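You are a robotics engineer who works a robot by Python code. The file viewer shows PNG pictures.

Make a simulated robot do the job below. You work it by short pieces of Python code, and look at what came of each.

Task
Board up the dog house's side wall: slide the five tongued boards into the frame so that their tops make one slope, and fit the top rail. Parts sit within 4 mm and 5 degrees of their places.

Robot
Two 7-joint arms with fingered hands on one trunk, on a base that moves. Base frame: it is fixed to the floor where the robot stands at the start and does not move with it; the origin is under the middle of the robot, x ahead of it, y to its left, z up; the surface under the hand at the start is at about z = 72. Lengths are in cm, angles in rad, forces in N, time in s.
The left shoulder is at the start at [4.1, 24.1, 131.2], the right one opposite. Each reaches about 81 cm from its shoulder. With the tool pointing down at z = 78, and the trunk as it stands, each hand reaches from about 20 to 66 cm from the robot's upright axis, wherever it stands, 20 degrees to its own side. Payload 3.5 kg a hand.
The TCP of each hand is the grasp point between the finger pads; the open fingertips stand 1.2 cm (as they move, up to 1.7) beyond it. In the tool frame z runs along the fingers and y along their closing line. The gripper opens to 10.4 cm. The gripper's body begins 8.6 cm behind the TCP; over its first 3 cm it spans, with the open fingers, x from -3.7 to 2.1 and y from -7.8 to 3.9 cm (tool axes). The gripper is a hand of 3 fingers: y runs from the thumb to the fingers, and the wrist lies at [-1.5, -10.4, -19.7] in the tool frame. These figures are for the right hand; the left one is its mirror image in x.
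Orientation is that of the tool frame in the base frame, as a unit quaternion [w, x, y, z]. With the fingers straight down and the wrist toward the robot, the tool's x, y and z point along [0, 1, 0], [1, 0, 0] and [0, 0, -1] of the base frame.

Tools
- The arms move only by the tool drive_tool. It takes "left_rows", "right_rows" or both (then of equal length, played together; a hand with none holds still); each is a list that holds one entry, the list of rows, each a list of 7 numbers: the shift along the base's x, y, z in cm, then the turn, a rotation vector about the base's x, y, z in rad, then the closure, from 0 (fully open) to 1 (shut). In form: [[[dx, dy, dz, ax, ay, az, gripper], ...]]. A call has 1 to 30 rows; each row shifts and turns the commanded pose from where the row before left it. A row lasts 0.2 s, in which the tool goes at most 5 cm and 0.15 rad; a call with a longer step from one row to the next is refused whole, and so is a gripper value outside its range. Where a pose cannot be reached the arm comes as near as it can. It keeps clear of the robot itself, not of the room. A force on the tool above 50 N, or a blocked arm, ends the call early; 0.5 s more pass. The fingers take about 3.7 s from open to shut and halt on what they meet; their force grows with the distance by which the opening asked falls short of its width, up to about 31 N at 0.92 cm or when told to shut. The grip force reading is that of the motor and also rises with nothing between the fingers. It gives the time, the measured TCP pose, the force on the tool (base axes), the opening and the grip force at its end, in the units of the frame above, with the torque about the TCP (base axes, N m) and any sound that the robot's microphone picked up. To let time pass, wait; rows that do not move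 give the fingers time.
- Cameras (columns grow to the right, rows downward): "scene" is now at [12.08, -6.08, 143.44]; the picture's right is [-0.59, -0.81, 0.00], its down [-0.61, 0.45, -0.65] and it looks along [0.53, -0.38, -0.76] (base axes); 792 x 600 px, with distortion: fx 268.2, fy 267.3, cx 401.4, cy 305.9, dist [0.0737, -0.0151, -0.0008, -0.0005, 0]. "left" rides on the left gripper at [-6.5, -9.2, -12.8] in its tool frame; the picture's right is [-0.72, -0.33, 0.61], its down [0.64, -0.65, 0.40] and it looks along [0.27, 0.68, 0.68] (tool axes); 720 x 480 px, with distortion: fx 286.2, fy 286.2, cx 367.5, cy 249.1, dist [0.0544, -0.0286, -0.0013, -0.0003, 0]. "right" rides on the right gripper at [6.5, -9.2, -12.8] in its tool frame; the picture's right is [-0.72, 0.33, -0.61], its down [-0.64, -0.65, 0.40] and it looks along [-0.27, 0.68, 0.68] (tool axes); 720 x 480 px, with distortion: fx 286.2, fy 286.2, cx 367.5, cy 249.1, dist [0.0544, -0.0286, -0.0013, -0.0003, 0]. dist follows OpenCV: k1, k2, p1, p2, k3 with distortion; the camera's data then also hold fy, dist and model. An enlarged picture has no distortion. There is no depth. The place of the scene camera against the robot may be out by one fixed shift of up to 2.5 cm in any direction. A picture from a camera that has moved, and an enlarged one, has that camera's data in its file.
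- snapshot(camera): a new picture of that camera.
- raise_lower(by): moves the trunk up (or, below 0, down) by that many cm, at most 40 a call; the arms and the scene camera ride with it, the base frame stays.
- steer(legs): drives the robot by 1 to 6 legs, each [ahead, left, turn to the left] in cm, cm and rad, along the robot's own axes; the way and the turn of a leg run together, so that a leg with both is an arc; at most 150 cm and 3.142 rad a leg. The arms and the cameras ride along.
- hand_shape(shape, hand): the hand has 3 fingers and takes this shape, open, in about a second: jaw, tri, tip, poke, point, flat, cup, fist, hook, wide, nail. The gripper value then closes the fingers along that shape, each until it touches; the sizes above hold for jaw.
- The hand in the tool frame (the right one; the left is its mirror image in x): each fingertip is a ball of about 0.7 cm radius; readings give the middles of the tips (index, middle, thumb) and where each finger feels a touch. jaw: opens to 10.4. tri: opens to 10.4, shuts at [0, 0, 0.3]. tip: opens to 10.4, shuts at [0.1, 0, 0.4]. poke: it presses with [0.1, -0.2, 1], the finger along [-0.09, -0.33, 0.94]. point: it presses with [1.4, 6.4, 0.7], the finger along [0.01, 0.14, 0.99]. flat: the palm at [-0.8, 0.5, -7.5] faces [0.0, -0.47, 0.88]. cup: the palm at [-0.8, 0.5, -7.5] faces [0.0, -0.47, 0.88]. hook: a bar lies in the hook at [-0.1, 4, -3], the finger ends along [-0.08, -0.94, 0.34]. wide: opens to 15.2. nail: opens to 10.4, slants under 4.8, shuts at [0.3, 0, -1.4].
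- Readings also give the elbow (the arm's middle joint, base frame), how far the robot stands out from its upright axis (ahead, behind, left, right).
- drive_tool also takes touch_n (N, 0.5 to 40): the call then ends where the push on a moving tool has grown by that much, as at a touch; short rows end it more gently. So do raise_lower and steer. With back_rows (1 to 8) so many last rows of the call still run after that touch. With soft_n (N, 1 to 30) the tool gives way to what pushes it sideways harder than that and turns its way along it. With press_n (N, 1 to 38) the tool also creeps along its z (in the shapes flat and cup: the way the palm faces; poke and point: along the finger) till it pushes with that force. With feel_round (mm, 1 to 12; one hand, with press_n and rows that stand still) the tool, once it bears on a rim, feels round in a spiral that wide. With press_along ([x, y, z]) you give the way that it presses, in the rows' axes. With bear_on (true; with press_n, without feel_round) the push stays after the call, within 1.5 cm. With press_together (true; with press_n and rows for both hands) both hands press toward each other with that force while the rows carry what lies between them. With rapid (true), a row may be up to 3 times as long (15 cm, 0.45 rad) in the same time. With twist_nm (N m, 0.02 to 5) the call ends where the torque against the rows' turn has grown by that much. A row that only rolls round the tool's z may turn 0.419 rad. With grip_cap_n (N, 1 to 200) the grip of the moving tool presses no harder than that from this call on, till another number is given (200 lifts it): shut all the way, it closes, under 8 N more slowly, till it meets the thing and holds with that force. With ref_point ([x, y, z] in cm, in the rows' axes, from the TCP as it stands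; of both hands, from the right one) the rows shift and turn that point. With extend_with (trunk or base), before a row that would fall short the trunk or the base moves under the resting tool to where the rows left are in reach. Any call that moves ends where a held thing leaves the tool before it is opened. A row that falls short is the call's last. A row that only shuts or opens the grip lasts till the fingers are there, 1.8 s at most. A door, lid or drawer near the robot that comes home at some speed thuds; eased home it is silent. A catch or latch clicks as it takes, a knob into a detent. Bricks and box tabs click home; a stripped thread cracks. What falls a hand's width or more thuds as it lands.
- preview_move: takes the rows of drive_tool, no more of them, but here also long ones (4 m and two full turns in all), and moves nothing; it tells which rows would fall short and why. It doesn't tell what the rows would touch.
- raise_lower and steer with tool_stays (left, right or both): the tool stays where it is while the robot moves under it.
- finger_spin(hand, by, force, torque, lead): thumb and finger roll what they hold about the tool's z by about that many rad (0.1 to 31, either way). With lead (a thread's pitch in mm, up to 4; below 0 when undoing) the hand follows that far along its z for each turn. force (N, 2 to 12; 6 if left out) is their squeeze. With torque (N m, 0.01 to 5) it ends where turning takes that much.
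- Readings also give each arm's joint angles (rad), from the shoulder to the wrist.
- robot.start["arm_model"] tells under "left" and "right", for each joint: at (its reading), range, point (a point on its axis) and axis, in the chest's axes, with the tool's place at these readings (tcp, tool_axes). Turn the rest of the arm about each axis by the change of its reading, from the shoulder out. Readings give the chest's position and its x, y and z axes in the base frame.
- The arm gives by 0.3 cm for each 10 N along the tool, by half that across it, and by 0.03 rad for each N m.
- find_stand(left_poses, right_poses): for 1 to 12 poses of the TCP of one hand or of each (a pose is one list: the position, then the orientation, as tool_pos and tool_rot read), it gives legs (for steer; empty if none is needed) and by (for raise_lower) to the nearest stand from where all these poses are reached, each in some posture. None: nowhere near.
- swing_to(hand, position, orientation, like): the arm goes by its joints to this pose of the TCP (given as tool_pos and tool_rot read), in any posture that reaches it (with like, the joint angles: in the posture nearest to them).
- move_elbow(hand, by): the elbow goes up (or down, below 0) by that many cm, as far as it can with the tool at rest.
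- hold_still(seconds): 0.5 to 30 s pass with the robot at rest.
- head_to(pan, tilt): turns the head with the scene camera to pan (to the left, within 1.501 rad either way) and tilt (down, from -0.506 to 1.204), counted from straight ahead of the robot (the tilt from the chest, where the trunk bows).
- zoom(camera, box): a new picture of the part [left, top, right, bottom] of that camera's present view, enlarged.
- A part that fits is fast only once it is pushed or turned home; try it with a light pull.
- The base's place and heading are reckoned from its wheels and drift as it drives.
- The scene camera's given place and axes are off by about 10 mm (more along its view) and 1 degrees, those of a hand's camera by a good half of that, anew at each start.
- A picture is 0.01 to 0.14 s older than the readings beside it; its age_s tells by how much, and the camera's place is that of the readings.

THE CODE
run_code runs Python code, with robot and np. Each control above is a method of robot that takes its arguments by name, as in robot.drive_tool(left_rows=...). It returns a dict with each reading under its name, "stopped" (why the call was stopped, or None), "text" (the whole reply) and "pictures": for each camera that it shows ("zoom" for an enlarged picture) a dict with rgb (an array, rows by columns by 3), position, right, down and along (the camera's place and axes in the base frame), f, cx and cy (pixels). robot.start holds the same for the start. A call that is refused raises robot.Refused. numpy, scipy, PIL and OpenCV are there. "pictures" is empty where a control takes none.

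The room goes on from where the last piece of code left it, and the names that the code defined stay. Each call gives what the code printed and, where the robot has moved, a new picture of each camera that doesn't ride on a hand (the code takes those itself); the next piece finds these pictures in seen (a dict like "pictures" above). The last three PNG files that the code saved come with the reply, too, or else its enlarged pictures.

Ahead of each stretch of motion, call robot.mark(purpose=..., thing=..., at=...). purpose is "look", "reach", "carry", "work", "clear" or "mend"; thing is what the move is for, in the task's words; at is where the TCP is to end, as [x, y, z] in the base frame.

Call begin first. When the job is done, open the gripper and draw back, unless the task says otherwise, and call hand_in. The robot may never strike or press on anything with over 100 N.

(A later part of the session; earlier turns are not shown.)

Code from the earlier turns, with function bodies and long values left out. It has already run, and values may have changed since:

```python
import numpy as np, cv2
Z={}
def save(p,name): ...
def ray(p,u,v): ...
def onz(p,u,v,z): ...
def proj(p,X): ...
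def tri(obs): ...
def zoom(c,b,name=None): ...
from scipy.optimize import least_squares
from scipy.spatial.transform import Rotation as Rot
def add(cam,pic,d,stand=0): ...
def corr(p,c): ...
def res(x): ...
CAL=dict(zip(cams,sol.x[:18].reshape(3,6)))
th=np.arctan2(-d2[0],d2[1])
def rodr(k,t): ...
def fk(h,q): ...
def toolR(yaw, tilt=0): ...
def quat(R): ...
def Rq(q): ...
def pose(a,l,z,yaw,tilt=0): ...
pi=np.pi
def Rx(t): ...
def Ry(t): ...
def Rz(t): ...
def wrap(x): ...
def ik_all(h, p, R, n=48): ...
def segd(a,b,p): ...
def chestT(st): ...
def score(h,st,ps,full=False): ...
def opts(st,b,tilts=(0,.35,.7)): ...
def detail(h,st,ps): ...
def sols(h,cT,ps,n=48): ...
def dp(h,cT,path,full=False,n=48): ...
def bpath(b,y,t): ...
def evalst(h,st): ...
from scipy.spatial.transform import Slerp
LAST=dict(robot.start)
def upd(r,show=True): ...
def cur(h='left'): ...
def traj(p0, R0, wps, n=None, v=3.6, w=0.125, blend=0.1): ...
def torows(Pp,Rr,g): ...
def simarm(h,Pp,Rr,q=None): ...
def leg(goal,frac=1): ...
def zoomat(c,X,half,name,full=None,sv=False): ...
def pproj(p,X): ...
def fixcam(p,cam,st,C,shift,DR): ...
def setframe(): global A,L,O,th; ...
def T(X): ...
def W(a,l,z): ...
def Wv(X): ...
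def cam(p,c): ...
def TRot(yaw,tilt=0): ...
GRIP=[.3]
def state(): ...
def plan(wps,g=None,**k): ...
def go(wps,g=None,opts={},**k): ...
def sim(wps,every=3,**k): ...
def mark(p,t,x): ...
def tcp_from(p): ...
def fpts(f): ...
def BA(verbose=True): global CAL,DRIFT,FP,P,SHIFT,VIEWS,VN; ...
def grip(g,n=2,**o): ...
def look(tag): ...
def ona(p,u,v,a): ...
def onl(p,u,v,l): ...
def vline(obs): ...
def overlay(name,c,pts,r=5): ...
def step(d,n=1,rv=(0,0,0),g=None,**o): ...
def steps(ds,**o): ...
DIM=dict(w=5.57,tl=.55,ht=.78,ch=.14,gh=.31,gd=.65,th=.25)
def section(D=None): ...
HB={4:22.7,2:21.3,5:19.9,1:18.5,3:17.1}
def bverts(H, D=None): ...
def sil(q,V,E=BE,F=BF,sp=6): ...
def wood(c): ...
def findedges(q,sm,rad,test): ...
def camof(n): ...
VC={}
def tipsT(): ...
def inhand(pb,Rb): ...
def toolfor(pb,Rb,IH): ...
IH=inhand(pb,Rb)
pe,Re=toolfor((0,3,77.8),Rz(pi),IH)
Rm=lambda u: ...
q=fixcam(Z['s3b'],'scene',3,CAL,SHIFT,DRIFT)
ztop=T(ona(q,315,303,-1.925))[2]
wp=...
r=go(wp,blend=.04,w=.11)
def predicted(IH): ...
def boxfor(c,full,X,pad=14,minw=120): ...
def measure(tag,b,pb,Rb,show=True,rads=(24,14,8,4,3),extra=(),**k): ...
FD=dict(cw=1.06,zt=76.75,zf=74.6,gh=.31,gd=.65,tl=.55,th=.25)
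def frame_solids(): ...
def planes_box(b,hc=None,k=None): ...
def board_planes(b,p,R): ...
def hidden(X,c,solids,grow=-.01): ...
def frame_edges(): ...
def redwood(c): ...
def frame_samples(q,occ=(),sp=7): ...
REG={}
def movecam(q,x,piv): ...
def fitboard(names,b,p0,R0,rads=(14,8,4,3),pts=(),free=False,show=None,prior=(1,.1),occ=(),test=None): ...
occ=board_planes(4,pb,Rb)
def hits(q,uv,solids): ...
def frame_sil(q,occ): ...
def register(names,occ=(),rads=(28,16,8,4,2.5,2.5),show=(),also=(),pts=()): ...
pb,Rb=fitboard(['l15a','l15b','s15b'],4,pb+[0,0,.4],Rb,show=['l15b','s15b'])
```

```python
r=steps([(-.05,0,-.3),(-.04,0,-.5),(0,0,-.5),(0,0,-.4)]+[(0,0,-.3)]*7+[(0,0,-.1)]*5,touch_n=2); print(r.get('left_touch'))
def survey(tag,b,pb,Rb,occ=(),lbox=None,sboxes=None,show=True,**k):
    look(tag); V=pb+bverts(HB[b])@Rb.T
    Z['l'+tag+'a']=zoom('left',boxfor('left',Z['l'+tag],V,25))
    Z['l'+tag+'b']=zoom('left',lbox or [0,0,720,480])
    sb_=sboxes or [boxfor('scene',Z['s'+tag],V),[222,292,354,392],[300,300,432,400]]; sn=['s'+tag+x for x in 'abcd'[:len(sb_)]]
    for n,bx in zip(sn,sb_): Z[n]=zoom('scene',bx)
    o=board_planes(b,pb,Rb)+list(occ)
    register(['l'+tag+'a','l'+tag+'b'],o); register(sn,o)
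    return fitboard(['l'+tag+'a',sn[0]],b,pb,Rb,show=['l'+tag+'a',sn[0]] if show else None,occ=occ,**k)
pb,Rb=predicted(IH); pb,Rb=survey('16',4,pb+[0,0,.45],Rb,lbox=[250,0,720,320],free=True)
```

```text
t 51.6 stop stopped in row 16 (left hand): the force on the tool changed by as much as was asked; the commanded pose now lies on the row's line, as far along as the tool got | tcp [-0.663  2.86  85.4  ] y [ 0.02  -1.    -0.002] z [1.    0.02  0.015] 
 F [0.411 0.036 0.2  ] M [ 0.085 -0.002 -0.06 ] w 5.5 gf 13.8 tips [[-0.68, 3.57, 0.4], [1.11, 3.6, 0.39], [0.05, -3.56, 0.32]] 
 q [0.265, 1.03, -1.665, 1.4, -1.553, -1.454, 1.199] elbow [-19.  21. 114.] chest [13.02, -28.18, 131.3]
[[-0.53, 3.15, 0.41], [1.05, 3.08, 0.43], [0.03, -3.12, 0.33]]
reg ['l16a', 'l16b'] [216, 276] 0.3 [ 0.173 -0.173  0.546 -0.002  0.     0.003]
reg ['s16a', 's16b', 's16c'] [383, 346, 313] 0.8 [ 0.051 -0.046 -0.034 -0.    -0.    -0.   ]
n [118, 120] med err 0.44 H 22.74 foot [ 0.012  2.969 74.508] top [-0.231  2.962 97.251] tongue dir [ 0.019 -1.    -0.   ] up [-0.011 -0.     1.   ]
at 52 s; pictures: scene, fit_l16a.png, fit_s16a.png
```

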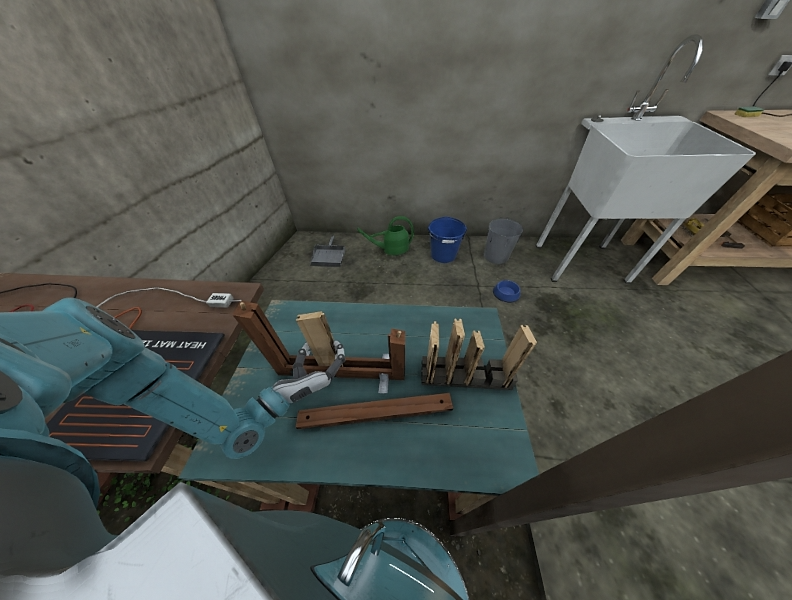

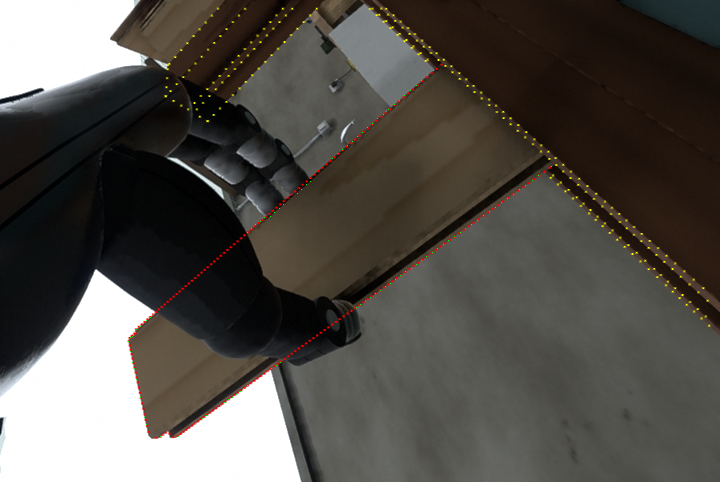

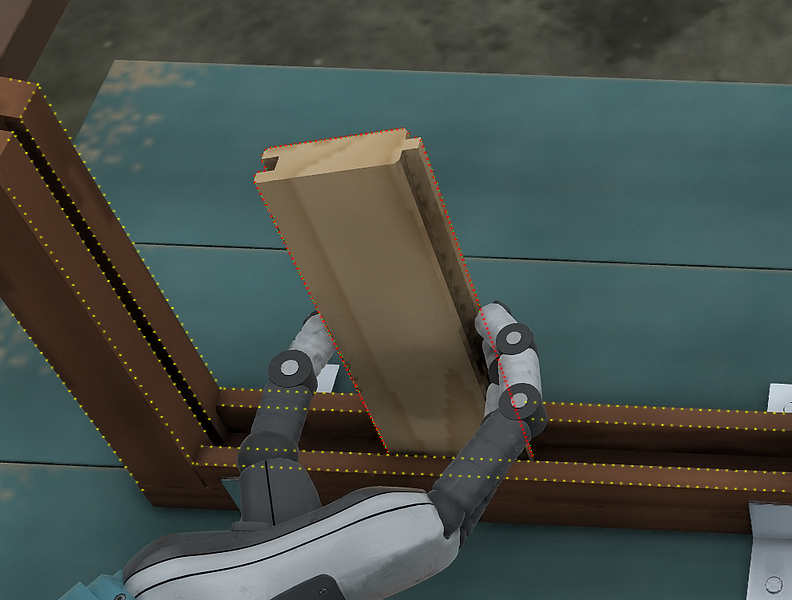

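```python
R_0=cur()[1]; t=T(cur()[0])
def simlong(wps,every=4):
    p,R=cur(); tr=traj(p,R,[(Wv(x),Rr) for x,Rr in wps],blend=.01,w=.14); o=simarm('left',*tr)
    for i in list(range(0,len(o)-1,every))+[len(o)-1]: print(np.round(T(tr[0][i]),1),np.round(o[i][0],2),np.round(T(o[i][1])),round(o[i][3],3))
    tr=traj(p,R,[(Wv(x),Rr) for x,Rr in wps],blend=.01,n=30); print(robot.preview_move(left_rows=torows(*tr,GRIP[0]))['text'].split('\n')[0])
print('A'); simlong([(t+[-4,0,.5],R_0),((0,3,101),TRot(0)),((0,3,94),TRot(0)),((0,3,98),TRot(0)),((0,4,98),TRot(-pi/2)),((0,6,98),TRot(-pi)),((0,11.4,94),TRot(-pi))])
print('B'); simlong([(t+[-4,0,.5],R_0),((-4,3,100),TRot(-pi/2-.5,.3)),((0,3,101),TRot(-pi)),((0,3,94),TRot(-pi)),((0,3,98),TRot(-pi)),((0,4,98),TRot(-pi/2)),((0,6,98),TRot(0)),((0,11.4,94),TRot(0))])
```

```text
A
[-0.7  2.9 85.4] [ 0.26  1.03 -1.66  1.4  -1.55 -1.46  1.2 ] [-19.  21. 113.] 0.0
[-4.1  2.9 87.8] [ 0.21  1.11 -1.63  1.71 -1.41 -1.52  1.16] [-20.  23. 115.] 0.0
[-2.9  2.9 91.8] [ 0.25  1.27 -1.5   2.12 -1.   -1.5   1.31] [-18.  24. 120.] 0.0
[-1.6  3.  95.8] [ 0.37  1.47 -1.33  2.39 -0.42 -1.42  1.52] [-17.  26. 126.] 0.0
[-0.4  3.  99.7] [ 0.56  1.68 -1.14  2.43  0.29 -1.15  1.68] [-18.  27. 132.] 0.0
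[-0.   3.  96.7] [ 0.55  1.64 -1.16  2.31  0.38 -1.04  1.75] [-18.  27. 131.] 0.0
[ 0.   3.3 98. ] [ 0.49  1.81 -1.13  2.23  0.45 -0.5   1.3 ] [-20.  28. 136.] 0.0
[ 0.   3.7 98. ] [-0.23  2.01 -0.64  2.02  0.72  0.14  0.78] [-16.  23. 141.] 0.0
[-0.  4. 98.] [-0.61  2.17 -0.44  1.77  0.44  0.63  0.74] [-11.  17. 142.] 0.0
[-0.   4.7 98. ] [-0.83  2.26 -0.28  1.55  0.19  0.96  0.57] [ -9.  14. 141.] 0.0
[-0.   5.4 98. ] [-0.97  2.37 -0.17  1.43 -0.04  1.16  0.32] [ -7.  10. 140.] 0.0
[-0.   8.5 96.2] [-1.06  2.42 -0.14  1.39 -0.25  1.18  0.06] [ -6.   8. 138.] 0.0
[-0.  11.4 94. ] [-1.14  2.36 -0.13  1.32 -0.26  1.18  0.  ] [ -6.   9. 136.] 0.0
every row is in reach
B
[-0.7  2.9 85.4] [ 0.26  1.03 -1.66  1.4  -1.55 -1.46  1.2 ] [-19.  21. 113.] 0.0
[-4.5  2.9 88.6] [ 0.29  1.3  -1.71  1.82 -1.53 -1.24  1.14] [-18.  25. 121.] 0.0
[-4.3  2.9 94.2] [ 0.46  1.76 -1.54  2.15 -1.67 -0.41  1.64] [-20.  28. 134.] 0.0
[-4.   3.  99.7] [-0.56  2.32 -0.63  1.99 -2.39 -0.7   3.  ] [-12.  15. 146.] 0.001
[ -2.1   3.  100.5] [-0.85  2.57 -0.51  1.71 -2.62 -1.04  3.  ] [ -8.   6. 144.] 0.052
[ -0.1   3.  100.7] [-1.    2.57 -0.38  1.49 -2.86 -1.21  3.  ] [ -7.   5. 141.] 0.291
[ 0.   3.1 98. ] [-1.08  2.57 -0.36  1.44 -2.86 -1.18  3.  ] [ -6.   4. 139.] 0.206
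[-0.   3.4 98. ] [-1.09  2.57 -0.55  1.5  -2.45 -1.21  3.  ] [ -6.   5. 139.] 0.173
[ 0.   3.8 98. ] [-1.08  2.57 -0.69  1.67 -2.03 -1.2   3.  ] [ -6.   5. 139.] 0.201
[-0.   4.2 98. ] [-0.97  2.57 -0.7   1.87 -1.71 -1.04  3.  ] [ -7.   6. 142.] 0.305
[ 0.   4.9 98. ] [-0.32  2.11 -0.68  2.08 -1.29 -0.25  3.  ] [-15.  21. 143.] 0.003
[ 0.   5.6 98. ] [-0.61  2.36 -0.57  2.26 -0.45 -0.66  2.88] [-11.  13. 146.] 0.0
[-0.  10.5 94.7] [-0.73  2.27 -0.56  2.2  -0.28 -0.77  2.94] [-10.  15. 142.] 0.0
[-0.  11.4 94. ] [-0.74  2.24 -0.57  2.18 -0.31 -0.76  2.95] [-10.  15. 142.] 0.0
left hand would fall short: row 10, 11, 12, 13, 14, 15, 16, 17, 18, 19, 20, 21, 22, 23, 24, 25, 26, 27, 28 (row 10: joint 2, 7 at its end (1 is at the shoulder); short by 0.7 cm and 0.175 rad; another posture of the arm reaches the last pose; with extend_with the robot looks for a place from which the rows are in reach)
at 52 s; pictures: scene
```

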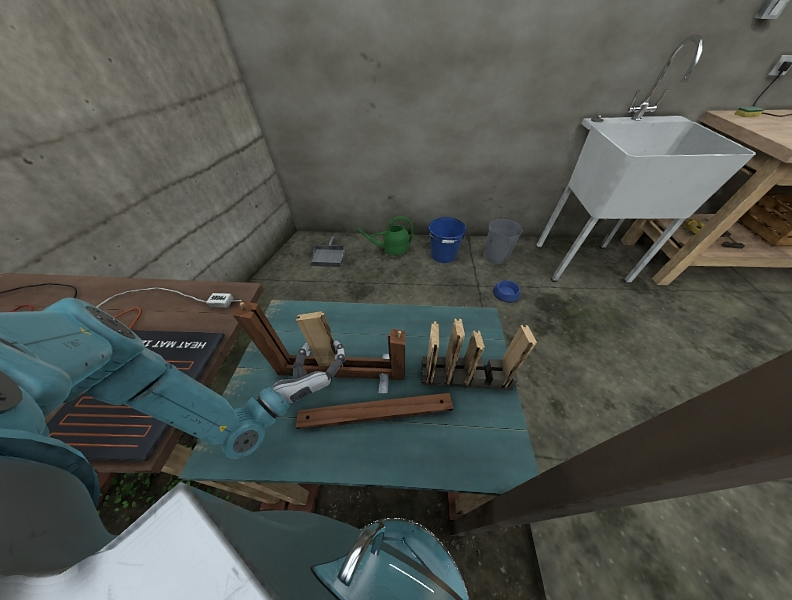

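```python
def handpts(w):
    h=w/2; o=[]
    for x in(-.6,1.1): o+=[(x,h+.7,.4,.8),(x,h+2.1-.12*h,-.7-.12*h,.9),(x,4.3+.5*h,-2.4-.2*h,1.),(x,4,-7.5,1.3)]
    o+=[(0,-h-.7,.3,.8),(0,-h-1.6+.1*h,-1.2,.9),(0,-3.8-.3*h,-4.8,1.5),(.2,0,-9.8,2.6),(.6,-4,-11.5,3),(1.5,-7,-15.3,4),(1.5,-10.4,-19.7,4.5),(-6.9,-10.1,-13.7,2.3)]
    return np.array(o)
def clearance(tr,rows,solids,g0=None):
    gs=[GRIP[0] if g0 is None else g0]+[r_[6] for r_ in rows[0]]; out=[]
    for p,R,g in zip(tr[0],tr[1].as_matrix(),gs):
        hp=handpts(max(10.37*(1-g),1.4)); X=T(p+hp[:,:3]@R.T)
        out.append(min((np.linalg.norm(np.maximum(X@pl[:,:3].T-pl[:,3],0),axis=1)-hp[:,3]).min() for pl in solids))
    return np.round(out,1)
FS=[planes_box(b) for b in frame_solids()]+[planes_box((-.4,.4,15.2,16.5,95,100.3))]
R_1=TRot(0); sl_=Slerp([0,1],Rot.from_matrix([R_0,R_1])); Rm=lambda u:sl_(u).as_matrix()
mark('mend','fallen tallest board',(0,3,93.5))
r=grip(.25,1)
wp=[(t+[-3.5,0,.7],R_0),((-5,3,94),Rm(.15)),((-4,3,101),Rm(.45)),((-.5,3,101.5),Rm(.9)),((0,3,100.3),R_1)]
tr,rows=plan(wp,blend=.04); n=len(rows[0]); g=np.r_[[.25]*5,np.linspace(.25,.6,n-5)]
tr,rows=plan(wp,g,blend=.04); cl=clearance(tr,rows,FS+board_planes(4,pb,Rb)); print(cl)
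sim(wp,blend=.04)
look('17'); zoomat('scene',W(0,3,88),66,'s17a',Z['s17'],True);
```

```text
t 52.9 stop None | tcp [-0.663  2.86  85.4  ] y [ 0.02  -1.    -0.002] z [1.    0.02  0.015] 
 F [ 0.098 -0.284 -0.7  ] M [-0.007  0.019  0.   ] w 7.73 gf 0.1 tips [[-0.6, 4.56, 0.39], [1.04, 4.56, 0.42], [0.11, -4.72, 0.24]] 
 q [0.265, 1.03, -1.665, 1.398, -1.553, -1.454, 1.201] elbow [-19.  21. 114.] chest [13.03, -28.17, 131.3]
[0.5 0.9 2.1 2.4 2.2 1.7 1.1 1.  1.  2.  2.8 3.  3.1 3.1 3.2 3.3 3.4 3.5 3.2 2.7 2.5]
[-0.7  2.9 85.4] [ 0.26  1.03 -1.66  1.4  -1.55 -1.46  1.2 ] [-19.  21. 113.] 0.0
[-4.5  2.9 89.3] [ 0.21  1.14 -1.66  1.72 -1.5  -1.52  1.09] [-19.  23. 116.] 0.0
[-4.7  3.  96. ] [ 0.23  1.34 -1.6   2.17 -1.25 -1.55  1.11] [-19.  25. 122.] 0.0
[ -4.1   3.  100.1] [ 0.3   1.48 -1.5   2.46 -0.92 -1.56  1.22] [-18.  26. 126.] 0.0
[ -2.9   3.  101.2] [ 0.42  1.57 -1.38  2.51 -0.49 -1.5   1.41] [-18.  27. 129.] 0.083
[ -1.6   3.  101.3] [ 0.55  1.65 -1.25  2.51 -0.03 -1.34  1.57] [-18.  27. 131.] 0.057
[ -0.3   3.  101. ] [ 0.64  1.71 -1.16  2.43  0.39 -1.13  1.65] [-19.  28. 133.] 0.0
[ -0.    3.  100.3] [ 0.66  1.71 -1.15  2.37  0.51 -1.06  1.68] [-19.  28. 133.] 0.0
left hand would fall short: row 11, 12, 13, 14, 15, 16, 17 (row 11: joint 4 at its end (1 is at the shoulder); short by 0.4 cm and 0.122 rad; another posture of the arm reaches the last pose; with extend_with the robot looks for a place from which the rows are in reach)
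left fingertips at the last pose, as now bent (base frame): [[70.6, -27.0, 99.9], [71.1, -25.4, 99.9], [62.0, -23.3, 100.0]]
at 53 s; pictures: scene, s17a.png
```

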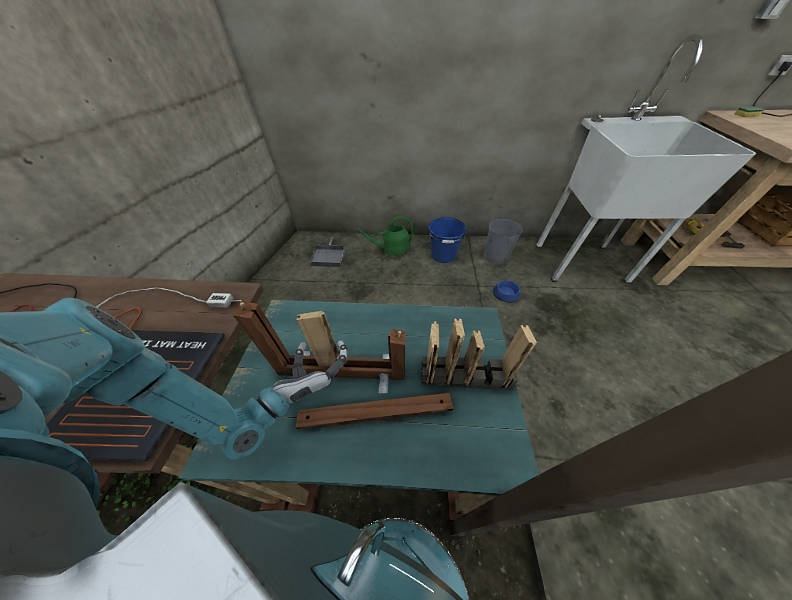

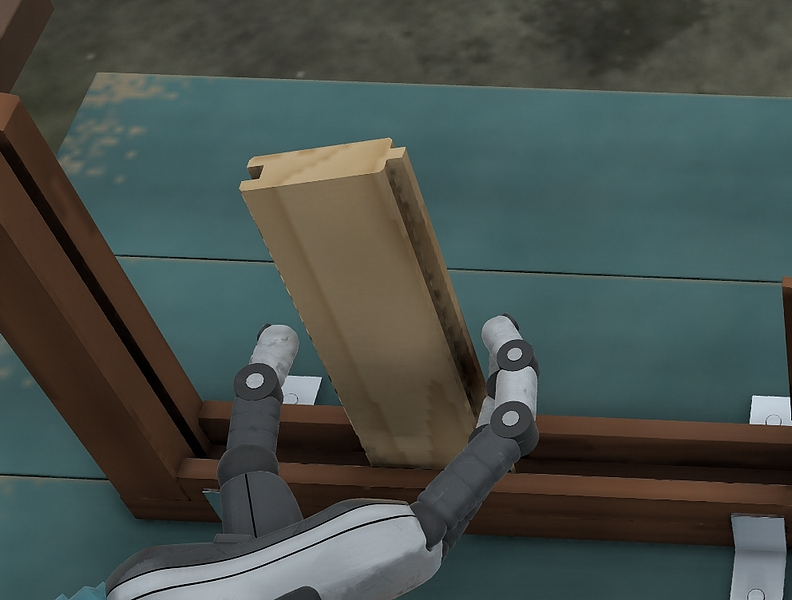

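```python
wp=[(t+[-3.5,0,.7],R_0),((-5,2.8,94),Rm(.1)),((-3.3,3,101.3),Rm(.28)),((1,3.5,102.3),Rm(.6)),((1,3.2,101.5),Rm(.85)),((0,3,100),R_1)]
tr,rows=plan(wp,blend=.04); n=len(rows[0]); g=np.r_[[.25]*8,np.linspace(.25,.63,n-8)]
tr,rows=plan(wp,g,blend=.04); cl=clearance(tr,rows,FS+board_planes(4,pb,Rb)); print(cl); assert cl[2:].min()>1
r=go(wp,g,blend=.04)
pb,Rb=survey('18',4,np.array([0,2.97,74.5]),Rz(pi+.02),free=True); print('tips',tipsT())
```

```text
[0.5 0.9 2.1 2.6 2.5 1.9 1.5 2.  3.  3.3 3.7 3.7 3.6 3.5 3.4 3.3 3.2 3.  2.8 2.5 2.3 2.1]
t 57.5 stop None | tcp [ 0.079  2.915 99.91 ] y [ 1.    -0.003  0.004] z [ 0.004 -0.001 -1.   ] 
 F [0.153 0.476 0.3  ] M [-0.007  0.019 -0.02 ] w 3.87 gf 0.2 tips [[-0.57, 2.46, 0.41], [1.14, 2.71, 0.4], [0.02, -2.65, 0.38]] 
 q [0.616, 1.71, -1.124, 2.367, 0.49, -1.052, 1.686] elbow [-19.  28. 133.] chest [13.03, -28.18, 131.3]
reg ['l18a', 'l18b'] [195, 281] 0.54 [-0.097 -0.044  0.027  0.     0.002 -0.   ]
reg ['s18a', 's18b', 's18c'] [443, 411, 352] 0.8 [ 0.045 -0.039 -0.029 -0.    -0.    -0.   ]
n [170, 141] med err 0.25 H 22.75 foot [-0.081  2.899 74.516] top [-0.093  2.899 97.268] tongue dir [ 0.016 -1.    -0.   ] up [-0.001 -0.     1.   ]
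tips [[ 2.539  2.338 99.511]
 [ 2.794  4.047 99.521]
 [-2.569  2.943 99.518]]
at 58 s; pictures: scene, fit_l18a.png, fit_s18a.png
```

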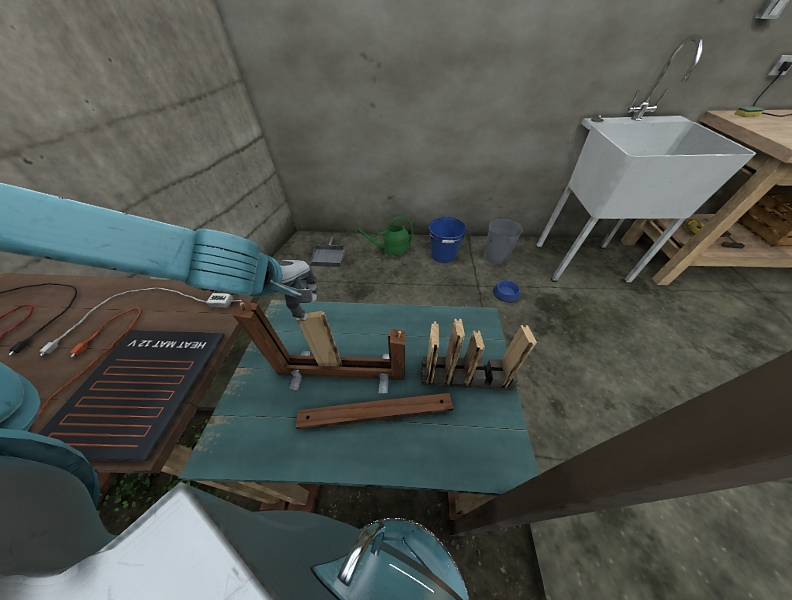

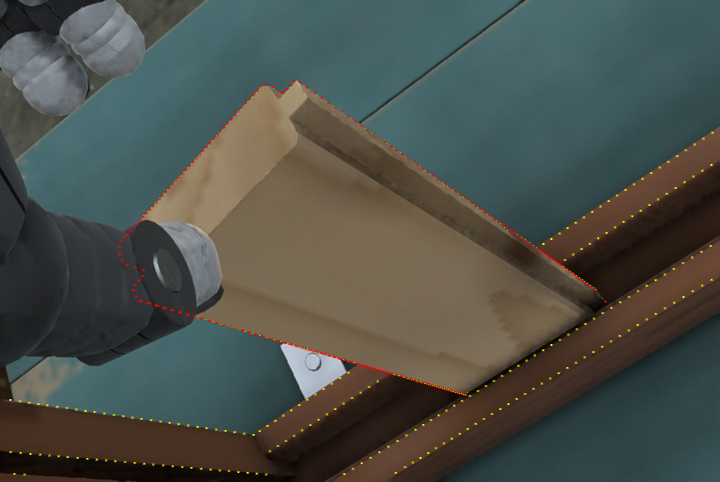

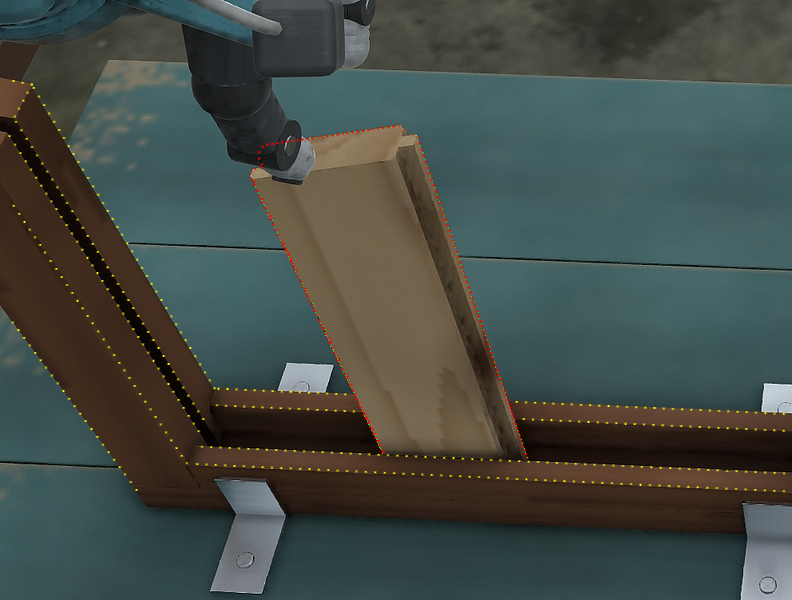

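```python
R_1=TRot(.016)
r=go([((.05,2.8,98),R_1),((.05,2.8,93.1),R_1)],v=1.6)
r=grip(1,3,grip_cap_n=12); print(r.get('left_touch'),r.get('left_mean force'))
pb,Rb=survey('19',4,pb,Rb); print('tips in board frame',(tipsT()-pb)@Rb)
def iknear(p,R,n=120):
    c=np.array(LAST['chest position']); Rc=np.array(LAST['chest axes']).T
    Q,E,w=ik_all('left',Rc.T@(Wv(p)-c),Rc.T@R,n); return Q,T(E@Rc.T+c)
Q,E=iknear((0,2.8,97),R_1); k=(Q[:,5]<0)&(abs(Q[:,0])<1.5); Q,E=Q[k],E[k]
tr=traj(Wv((0,2.8,97)),R_1,[(Wv((0,4,97)),TRot(-pi/2)),(Wv((0,9,97)),TRot(-pi))],w=.14)
for zz in (130,125,120,115,110):
    i=np.argmin(abs(E[:,2]-zz)+100*(E[:,1]<5)); o=simarm('left',*tr,q=Q[i]); print(zz,Q[i].round(1),o[12][0].round(1),o[-1][0].round(1),T(o[-1][1]).round(),max(x[3] for x in o).round(3))
```

```text
t 59.4 stop None | tcp [-0.119  2.815 93.04 ] y [1.    0.014 0.006] z [ 0.006  0.001 -1.   ] 
 F [0.026 0.538 0.7  ] M [ 0.016 -0.016 -0.05 ] w 4.02 gf 0.1 tips [[-0.52, 2.62, 0.47], [1.14, 2.71, 0.4], [-0.06, -2.79, 0.27]] 
 q [0.52, 1.555, -1.216, 2.234, 0.269, -1.037, 1.815] elbow [-18.  26. 129.] chest [13.03, -28.18, 131.3]
t 61.6 stop None | tcp [-0.122  2.825 93.06 ] y [1.    0.011 0.007] z [ 0.007 -0.    -1.   ] 
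 F [ 0.01  -0.949  0.6  ] M [ 0.013 -0.069 -0.03 ] w 1.02 gf 11.9 tips [[-0.6, 1.04, 0.4], [1.1, 1.13, 0.37], [0.07, -1.56, 0.41]] 
 q [0.52, 1.555, -1.216, 2.234, 0.267, -1.038, 1.813] elbow [-18.  26. 129.] chest [13.03, -28.18, 131.3]
[[-0.53, 0.6, 0.44], [1.04, 0.58, 0.39], [-0.02, -1.01, 0.27]] [-0.07, -0.08, 0.2]
reg ['l19a', 'l19b'] [182, 363] 0.52 [-0.096 -0.067  0.074  0.001  0.001 -0.001]
reg ['s19a', 's19b', 's19c'] [376, 297, 353] 0.84 [ 0.052 -0.036 -0.035 -0.    -0.    -0.   ]
n [166, 129] med err 0.43 H 22.75 foot [ 0.031  2.957 74.41 ] top [-0.451  2.868 97.155] tongue dir [ 0.033 -0.999 -0.003] up [-0.021 -0.004  1.   ]
tips in board frame [[-1.261  0.691 18.237]
 [-1.388 -1.007 18.259]
 [ 1.324 -0.034 18.261]]
130 [ 1.3  1.6 -1.9  2.3  0.4 -1.1  1.7] [ 1.2  1.7 -1.7  1.8  2.2 -0.7 -1.3] [ 1.3  1.3 -1.6  1.4  1.9 -1.7 -2.5] [-12.  21. 128.] 0.0
125 [-0.7  1.3  0.3  2.3  0.4 -1.2  1.4] [-1.   1.4  0.7  1.8  2.  -0.8 -1.2] [-1.2  2.   0.5  1.4  2.3 -1.5 -2.7] [ -9.  18. 134.] 0.001
120 [-0.6  1.1  0.3  2.3  0.4 -1.3  1.3] [-1.   1.4  0.7  1.8  2.  -0.8 -1.2] [-1.2  2.   0.5  1.4  2.3 -1.5 -2.7] [ -9.  18. 134.] 0.001
115 [-0.5  1.   0.3  2.3  0.4 -1.3  1.1] [-0.8  1.3  0.5  1.8  1.9 -0.9 -1.1] [-1.1  2.   0.4  1.4  2.3 -1.4 -2.7] [ -9.  17. 135.] 0.0
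110 [-0.4  0.7  0.3  2.3  0.4 -1.4  0.8] [-0.6  1.2  0.4  1.8  1.8 -1.1 -1.1] [ 0.5  1.2 -0.5  1.4  1.6 -2.  -2.5] [-14.  21. 120.] 0.002
at 62 s; pictures: scene, fit_l19a.png, fit_s19a.png
```

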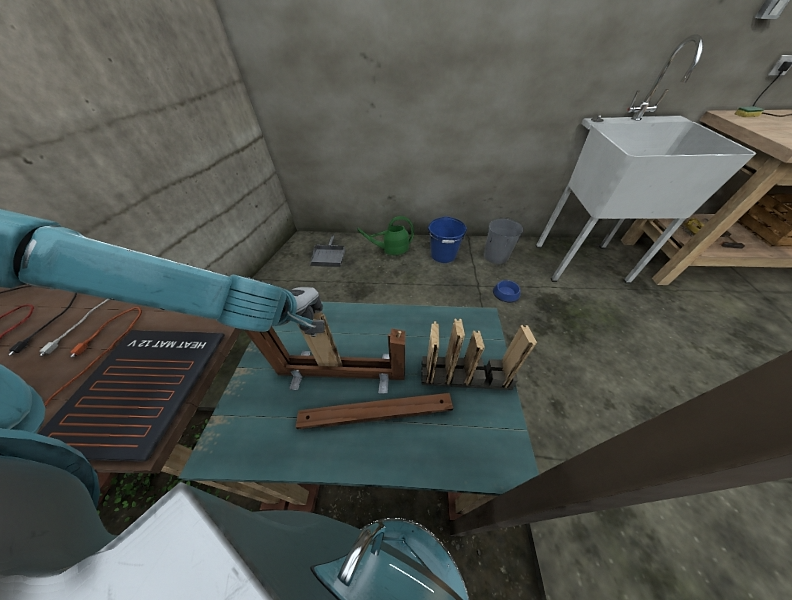

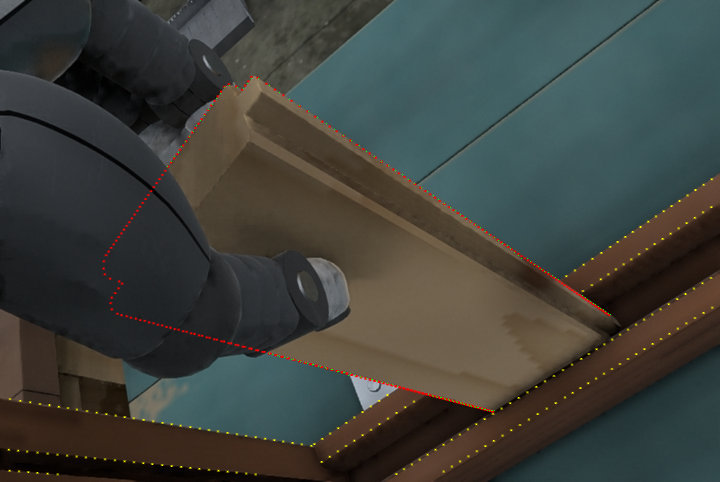

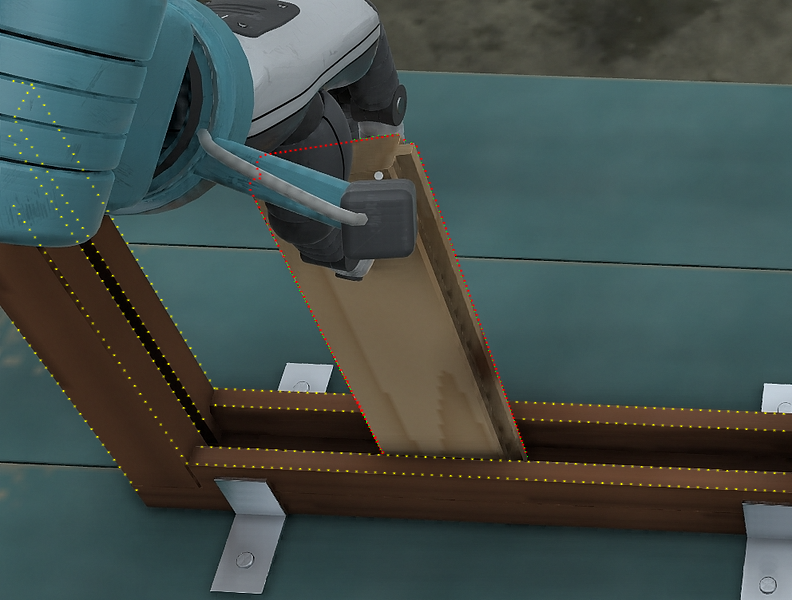

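```python
IH=inhand(pb,Rb)
r=steps([(.08,0,.15),(.08,0,.3),(.08,0,.4),(.05,0,.3),(0,0,.15),(0,0,0),(0,0,0)]); print(r.get('left_touch'),r.get('left_mean force'))
print('pred',predicted(IH)[0],predicted(IH)[1][:,1:].T)
pb,Rb=survey('20',4,*predicted(IH)); print('tips in board frame',(tipsT()-pb)@Rb)
```

```text
t 63.1 stop None | tcp [ 0.213  2.866 94.46 ] y [1.    0.013 0.004] z [ 0.004 -0.001 -1.   ] 
 F [-0.727 -0.039 -2.   ] M [ 0.032  0.    -0.01 ] w 1.02 gf 11.9 tips [[-0.6, 1.04, 0.4], [1.1, 1.13, 0.37], [0.07, -1.56, 0.41]] 
 q [0.539, 1.583, -1.194, 2.253, 0.318, -1.038, 1.782] elbow [-17.  26. 130.] chest [13.03, -28.17, 131.3]
[[-0.55, 0.65, 0.4], [1.15, 0.55, 0.41], [-0.01, -0.97, 0.28]] [0.11, -0.11, -1.03]
pred [ 0.314  2.99  75.81 ] [[ 0.034 -0.999 -0.003]
 [-0.018 -0.003  1.   ]]
reg ['l20a', 'l20b'] [139, 327] 0.57 [-0.165 -0.089  0.131  0.     0.    -0.001]
reg ['s20a', 's20b', 's20c'] [400, 328, 354] 0.83 [ 0.053 -0.034 -0.041 -0.    -0.    -0.001]
n [197, 128] med err 0.35 H 22.75 foot [ 0.034  2.839 75.772] top [ 0.026  2.946 98.521] tongue dir [ 0.032 -0.999  0.005] up [-0.     0.005  1.   ]
tips in board frame [[-1.213  0.685 18.29 ]
 [-1.335 -1.013 18.327]
 [ 1.374 -0.035 18.272]]
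at 63 s; pictures: scene, fit_l20a.png, fit_s20a.png
```

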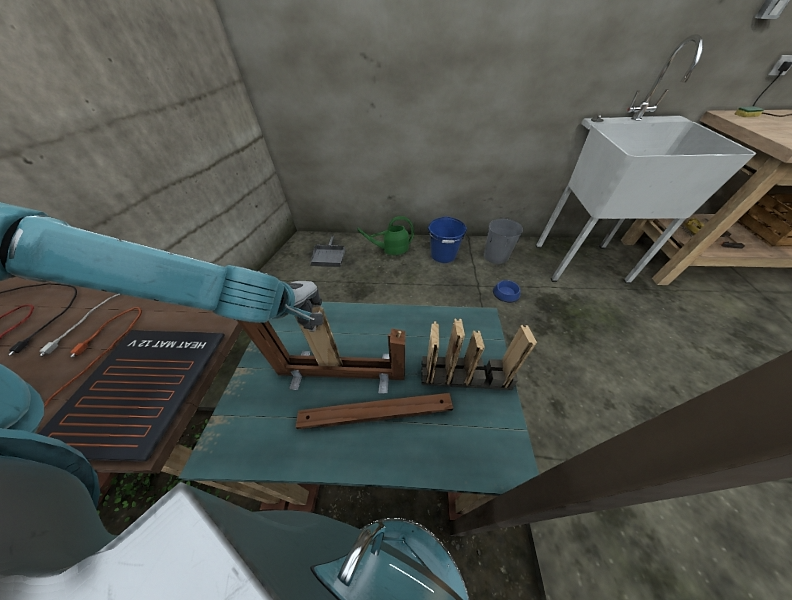

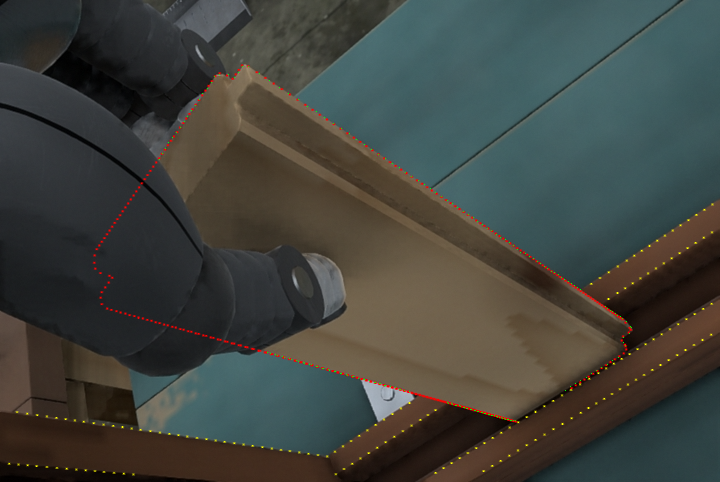

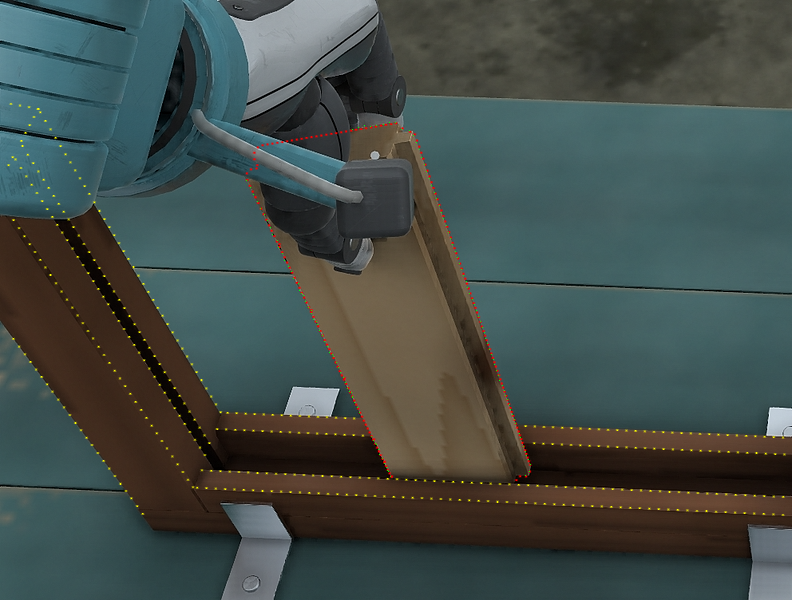

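```python
IH=inhand(pb,Rb)
def nullmove(q,dz):
    c=np.array(LAST['chest position']); Rc=np.array(LAST['chest axes']).T; q=np.array(q,float); z1=(Rc@fk('left',q)[2][3])[2]+dz
    for i in range(2000):
        x,Rt,pts,ax=fk('left',q); J=np.r_[np.cross(ax,x-pts).T/30,ax.T]; n=np.linalg.svd(J)[2][-1]; z=(Rc@pts[3])[2]
        if abs(z-z1)<.1: break
        d=(Rc@fk('left',q+1e-3*n)[2][3])[2]-z; q+=.005*n*np.sign(d*(z1-z))
    return q
pe,Re=toolfor((0,9.3,78),np.eye(3),IH); print(pe)
t=T(cur()[0])
wp=[(t+[0,0,2.3],cur()[1]),((0,3,96.8),TRot(-pi/2)),((-.2,6,96.8),TRot(-pi+.3)),(pe,Re)]
p,R=cur(); tr=traj(p,R,[(Wv(x),Rr) for x,Rr in wp],w=.14)
for dz in (0,-5,-10):
    q=nullmove(LAST['left_joint angles'],dz); o=simarm('left',*tr,q=q); print(dz,q.round(2))
    for x in o[::5]+o[-1:]: print('   ',x[0].round(2),T(x[1]).round(),round(x[3],3))
```

```text
[-0.183  9.367 96.688]
0 [ 0.54  1.58 -1.19  2.25  0.32 -1.04  1.78]
    [ 0.54  1.58 -1.19  2.26  0.32 -1.04  1.79] [-17.  26. 130.] 0.0
    [ 0.51  1.75 -1.17  2.22  0.39 -0.57  1.39] [-19.  28. 134.] 0.0
    [-0.39  2.02 -0.53  1.97  0.82  0.2   0.65] [-14.  22. 141.] 0.0
    [-0.78  2.25 -0.36  1.68  0.46  0.76  0.6 ] [ -9.  14. 141.] 0.0
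    [-0.98  2.37 -0.24  1.45  0.16  1.08  0.35] [ -7.  10. 139.] 0.0
    [-1.05  2.46 -0.22  1.4  -0.15  1.18  0.  ] [ -6.   7. 139.] 0.0
    [-1.05  2.46 -0.22  1.4  -0.17  1.18 -0.03] [ -6.   7. 139.] 0.0
-5 [ 2.5   1.79 -3.03  2.25  0.35 -1.11  1.53]
    [ 1.92  1.59 -2.57  2.26  0.32 -1.05  1.76] [-18.  27. 129.] 0.0
    [ 1.86  1.81 -2.34  2.22  0.61 -0.71  0.97] [-23.  30. 128.] 0.0
    [ 1.64  1.76 -2.1   1.97  1.73 -0.5  -0.57] [-22.  29. 130.] 0.0
    [ 1.73  1.58 -2.17  1.68  2.26 -0.93 -1.55] [-17.  26. 130.] 0.0
    [ 1.7   1.36 -2.17  1.45  2.29 -1.32 -2.11] [-12.  22. 130.] 0.0
    [ 1.71  1.27 -2.2   1.4   2.09 -1.57 -2.58] [-11.  20. 130.] 0.0
    [ 1.71  1.27 -2.2   1.4   2.07 -1.58 -2.62] [-11.  20. 130.] 0.0
-10 [ 2.59  1.99 -2.99  2.25  0.35 -1.19  1.3 ]
    [ 1.92  1.59 -2.57  2.26  0.32 -1.05  1.76] [-18.  27. 129.] 0.0
    [ 1.86  1.81 -2.34  2.22  0.61 -0.71  0.97] [-23.  30. 128.] 0.0
    [ 1.64  1.76 -2.1   1.97  1.73 -0.5  -0.57] [-22.  29. 130.] 0.0
    [ 1.73  1.58 -2.17  1.68  2.26 -0.93 -1.55] [-17.  26. 130.] 0.0
    [ 1.7   1.36 -2.17  1.45  2.29 -1.32 -2.11] [-12.  22. 130.] 0.0
    [ 1.71  1.27 -2.2   1.4   2.09 -1.57 -2.58] [-11.  20. 130.] 0.0
    [ 1.71  1.27 -2.2   1.4   2.07 -1.58 -2.62] [-11.  20. 130.] 0.0
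at 63 s; pictures: none, as the robot has not moved
```

```python
for mid in [(0,-3),(3,-2),(4,0),(5,-4),(0,-6)]:
    wp=[(t+[0,0,2.3],cur()[1]),((mid[0]*.8,mid[1]*.9,96.8),TRot(-.6)),((mid[0],mid[1],96.8),TRot(-pi/2)),((.5,5,96.8),TRot(-pi+.3)),(pe,Re)]
    tr=traj(p,R,[(Wv(x),Rr) for x,Rr in wp],w=.14); o=simarm('left',*tr); print(mid)
    for x in o[::5]+o[-1:]: print('   ',x[0].round(2),T(x[1]).round(),round(x[3],3))
```

```text
(0, -3)
    [ 0.54  1.58 -1.19  2.26  0.32 -1.04  1.79] [-17.  26. 130.] 0.0
    [ 0.56  1.63 -1.14  2.25  0.45 -0.74  1.32] [-18.  27. 131.] 0.0
    [ 0.52  1.61 -1.02  2.03  1.44 -0.42 -0.16] [-18.  27. 131.] 0.0
    [ 0.59  1.47 -0.94  1.72  2.09 -0.92 -1.34] [-16.  25. 127.] 0.0
    [ 0.72  1.3  -0.92  1.45  2.   -1.52 -1.93] [-13.  22. 124.] 0.0
    [ 0.79  1.27 -0.98  1.39  1.78 -1.84 -2.48] [-13.  21. 124.] 0.0
    [ 0.79  1.28 -0.98  1.4   1.76 -1.85 -2.52] [-13.  21. 124.] 0.0
(3, -2)
    [ 0.54  1.58 -1.19  2.26  0.32 -1.04  1.79] [-17.  26. 130.] 0.0
    [ 0.57  1.63 -1.12  2.19  0.52 -0.69  1.25] [-18.  27. 131.] 0.0
    [ 0.57  1.58 -1.02  1.92  1.63 -0.46 -0.36] [-17.  26. 130.] 0.0
    [ 0.64  1.42 -0.94  1.6   2.1  -1.   -1.39] [-15.  24. 126.] 0.0
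    [ 0.76  1.28 -0.94  1.4   2.   -1.54 -1.95] [-13.  22. 124.] 0.0
    [ 0.81  1.27 -1.    1.39  1.78 -1.83 -2.48] [-13.  21. 124.] 0.0
    [ 0.8   1.28 -1.    1.4   1.77 -1.84 -2.53] [-13.  21. 124.] 0.0
(4, 0)
    [ 0.54  1.58 -1.19  2.26  0.32 -1.04  1.79] [-17.  26. 130.] 0.0
    [ 0.56  1.66 -1.12  2.16  0.53 -0.64  1.24] [-18.  27. 132.] 0.0
    [ 0.5   1.6  -0.97  1.86  1.79 -0.45 -0.54] [-17.  26. 131.] 0.0
    [ 0.6   1.42 -0.89  1.55  2.13 -1.04 -1.45] [-15.  24. 126.] 0.0
    [ 0.73  1.27 -0.9   1.38  1.99 -1.56 -1.96] [-13.  22. 124.] 0.0
    [ 0.78  1.27 -0.96  1.39  1.77 -1.84 -2.48] [-13.  21. 124.] 0.0
    [ 0.78  1.27 -0.97  1.4   1.76 -1.85 -2.52] [-13.  21. 124.] 0.0
(5, -4)
    [ 0.54  1.58 -1.19  2.26  0.32 -1.04  1.79] [-17.  26. 130.] 0.0
    [ 0.61  1.57 -1.11  2.15  0.57 -0.74  1.19] [-17.  26. 130.] 0.0
    [ 0.69  1.49 -1.08  1.85  1.58 -0.54 -0.33] [-16.  25. 128.] 0.0
    [ 0.74  1.34 -0.99  1.53  2.06 -1.05 -1.36] [-14.  23. 125.] 0.0
    [ 0.82  1.26 -1.    1.37  2.   -1.54 -1.95] [-13.  21. 124.] 0.0
    [ 0.85  1.28 -1.06  1.39  1.8  -1.82 -2.49] [-13.  21. 124.] 0.0
    [ 0.85  1.29 -1.06  1.4   1.78 -1.83 -2.53] [-13.  21. 124.] 0.0
(0, -6)
    [ 0.54  1.58 -1.19  2.26  0.32 -1.04  1.79] [-17.  26. 130.] 0.0
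    [ 0.59  1.57 -1.13  2.26  0.47 -0.81  1.3 ] [-17.  26. 130.] 0.0
    [ 0.66  1.53 -1.11  2.05  1.29 -0.5   0.  ] [-16.  26. 129.] 0.0
    [ 0.71  1.42 -1.03  1.74  2.03 -0.91 -1.25] [-15.  24. 126.] 0.0
    [ 0.8   1.29 -1.02  1.45  2.02 -1.49 -1.91] [-13.  22. 124.] 0.0
    [ 0.86  1.28 -1.07  1.39  1.8  -1.81 -2.49] [-13.  21. 124.] 0.0
    [ 0.85  1.29 -1.07  1.4   1.79 -1.82 -2.53] [-13.  21. 125.] 0.0
at 63 s; pictures: none, as the robot has not moved
```

```python
R_1=cur()[1]
mark('carry','tallest board',(0,11.4,93.2))
r=go([(t+[0,0,2.2],R_1),((1.8,-2,96.8),TRot(-.65)),((3,-4,96.8),TRot(-pi/2))],v=1.0,w=.11,blend=.02); print(r.get('left_touch'))
print('pred',predicted(IH)[0],predicted(IH)[1][:,1:].T)
pb,Rb=survey('21',4,*predicted(IH)); print('tips in board frame',(tipsT()-pb)@Rb)
```

```text
t 67.4 stop None | tcp [ 3.17  -3.983 96.81 ] y [ 0.007 -1.     0.002] z [ 0.002 -0.002 -1.   ] 
 F [-0.476  0.153 -0.3  ] M [0.038 0.013 0.   ] w 1.13 gf 12.4 tips [[-0.6, 1.04, 0.4], [1.1, 1.13, 0.37], [-0.13, -1.47, 0.29]] 
 q [0.677, 1.408, -0.991, 1.702, 1.969, -0.806, -1.051] elbow [-15.  24. 126.] chest [12.88, -28.05, 131.35]
[[-0.64, 0.74, 0.43], [1.13, 0.61, 0.41], [-0.11, -1.02, 0.34]]
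pred [ 3.2   -3.753 78.122] [[-1.    -0.026  0.002]
 [ 0.002 -0.002  1.   ]]
reg ['l21a', 'l21b'] [214, 178] 0.5 [ 0.127 -0.187 -0.031 -0.004  0.     0.   ]
reg ['s21a', 's21b', 's21c'] [454, 442, 386] 0.76 [ 0.081 -0.035 -0.088 -0.    -0.    -0.   ]
n [223, 128] med err 0.26 H 22.75 foot [ 3.063 -3.833 78.009] top [  3.281  -3.996 100.757] tongue dir [-0.998 -0.063  0.009] up [ 0.01  -0.007  1.   ]
tips in board frame [[-1.02   0.726 18.404]
 [-1.204 -0.966 18.455]
 [ 1.461  0.118 18.497]]
at 67 s; pictures: scene, fit_l21a.png, fit_s21a.png
```

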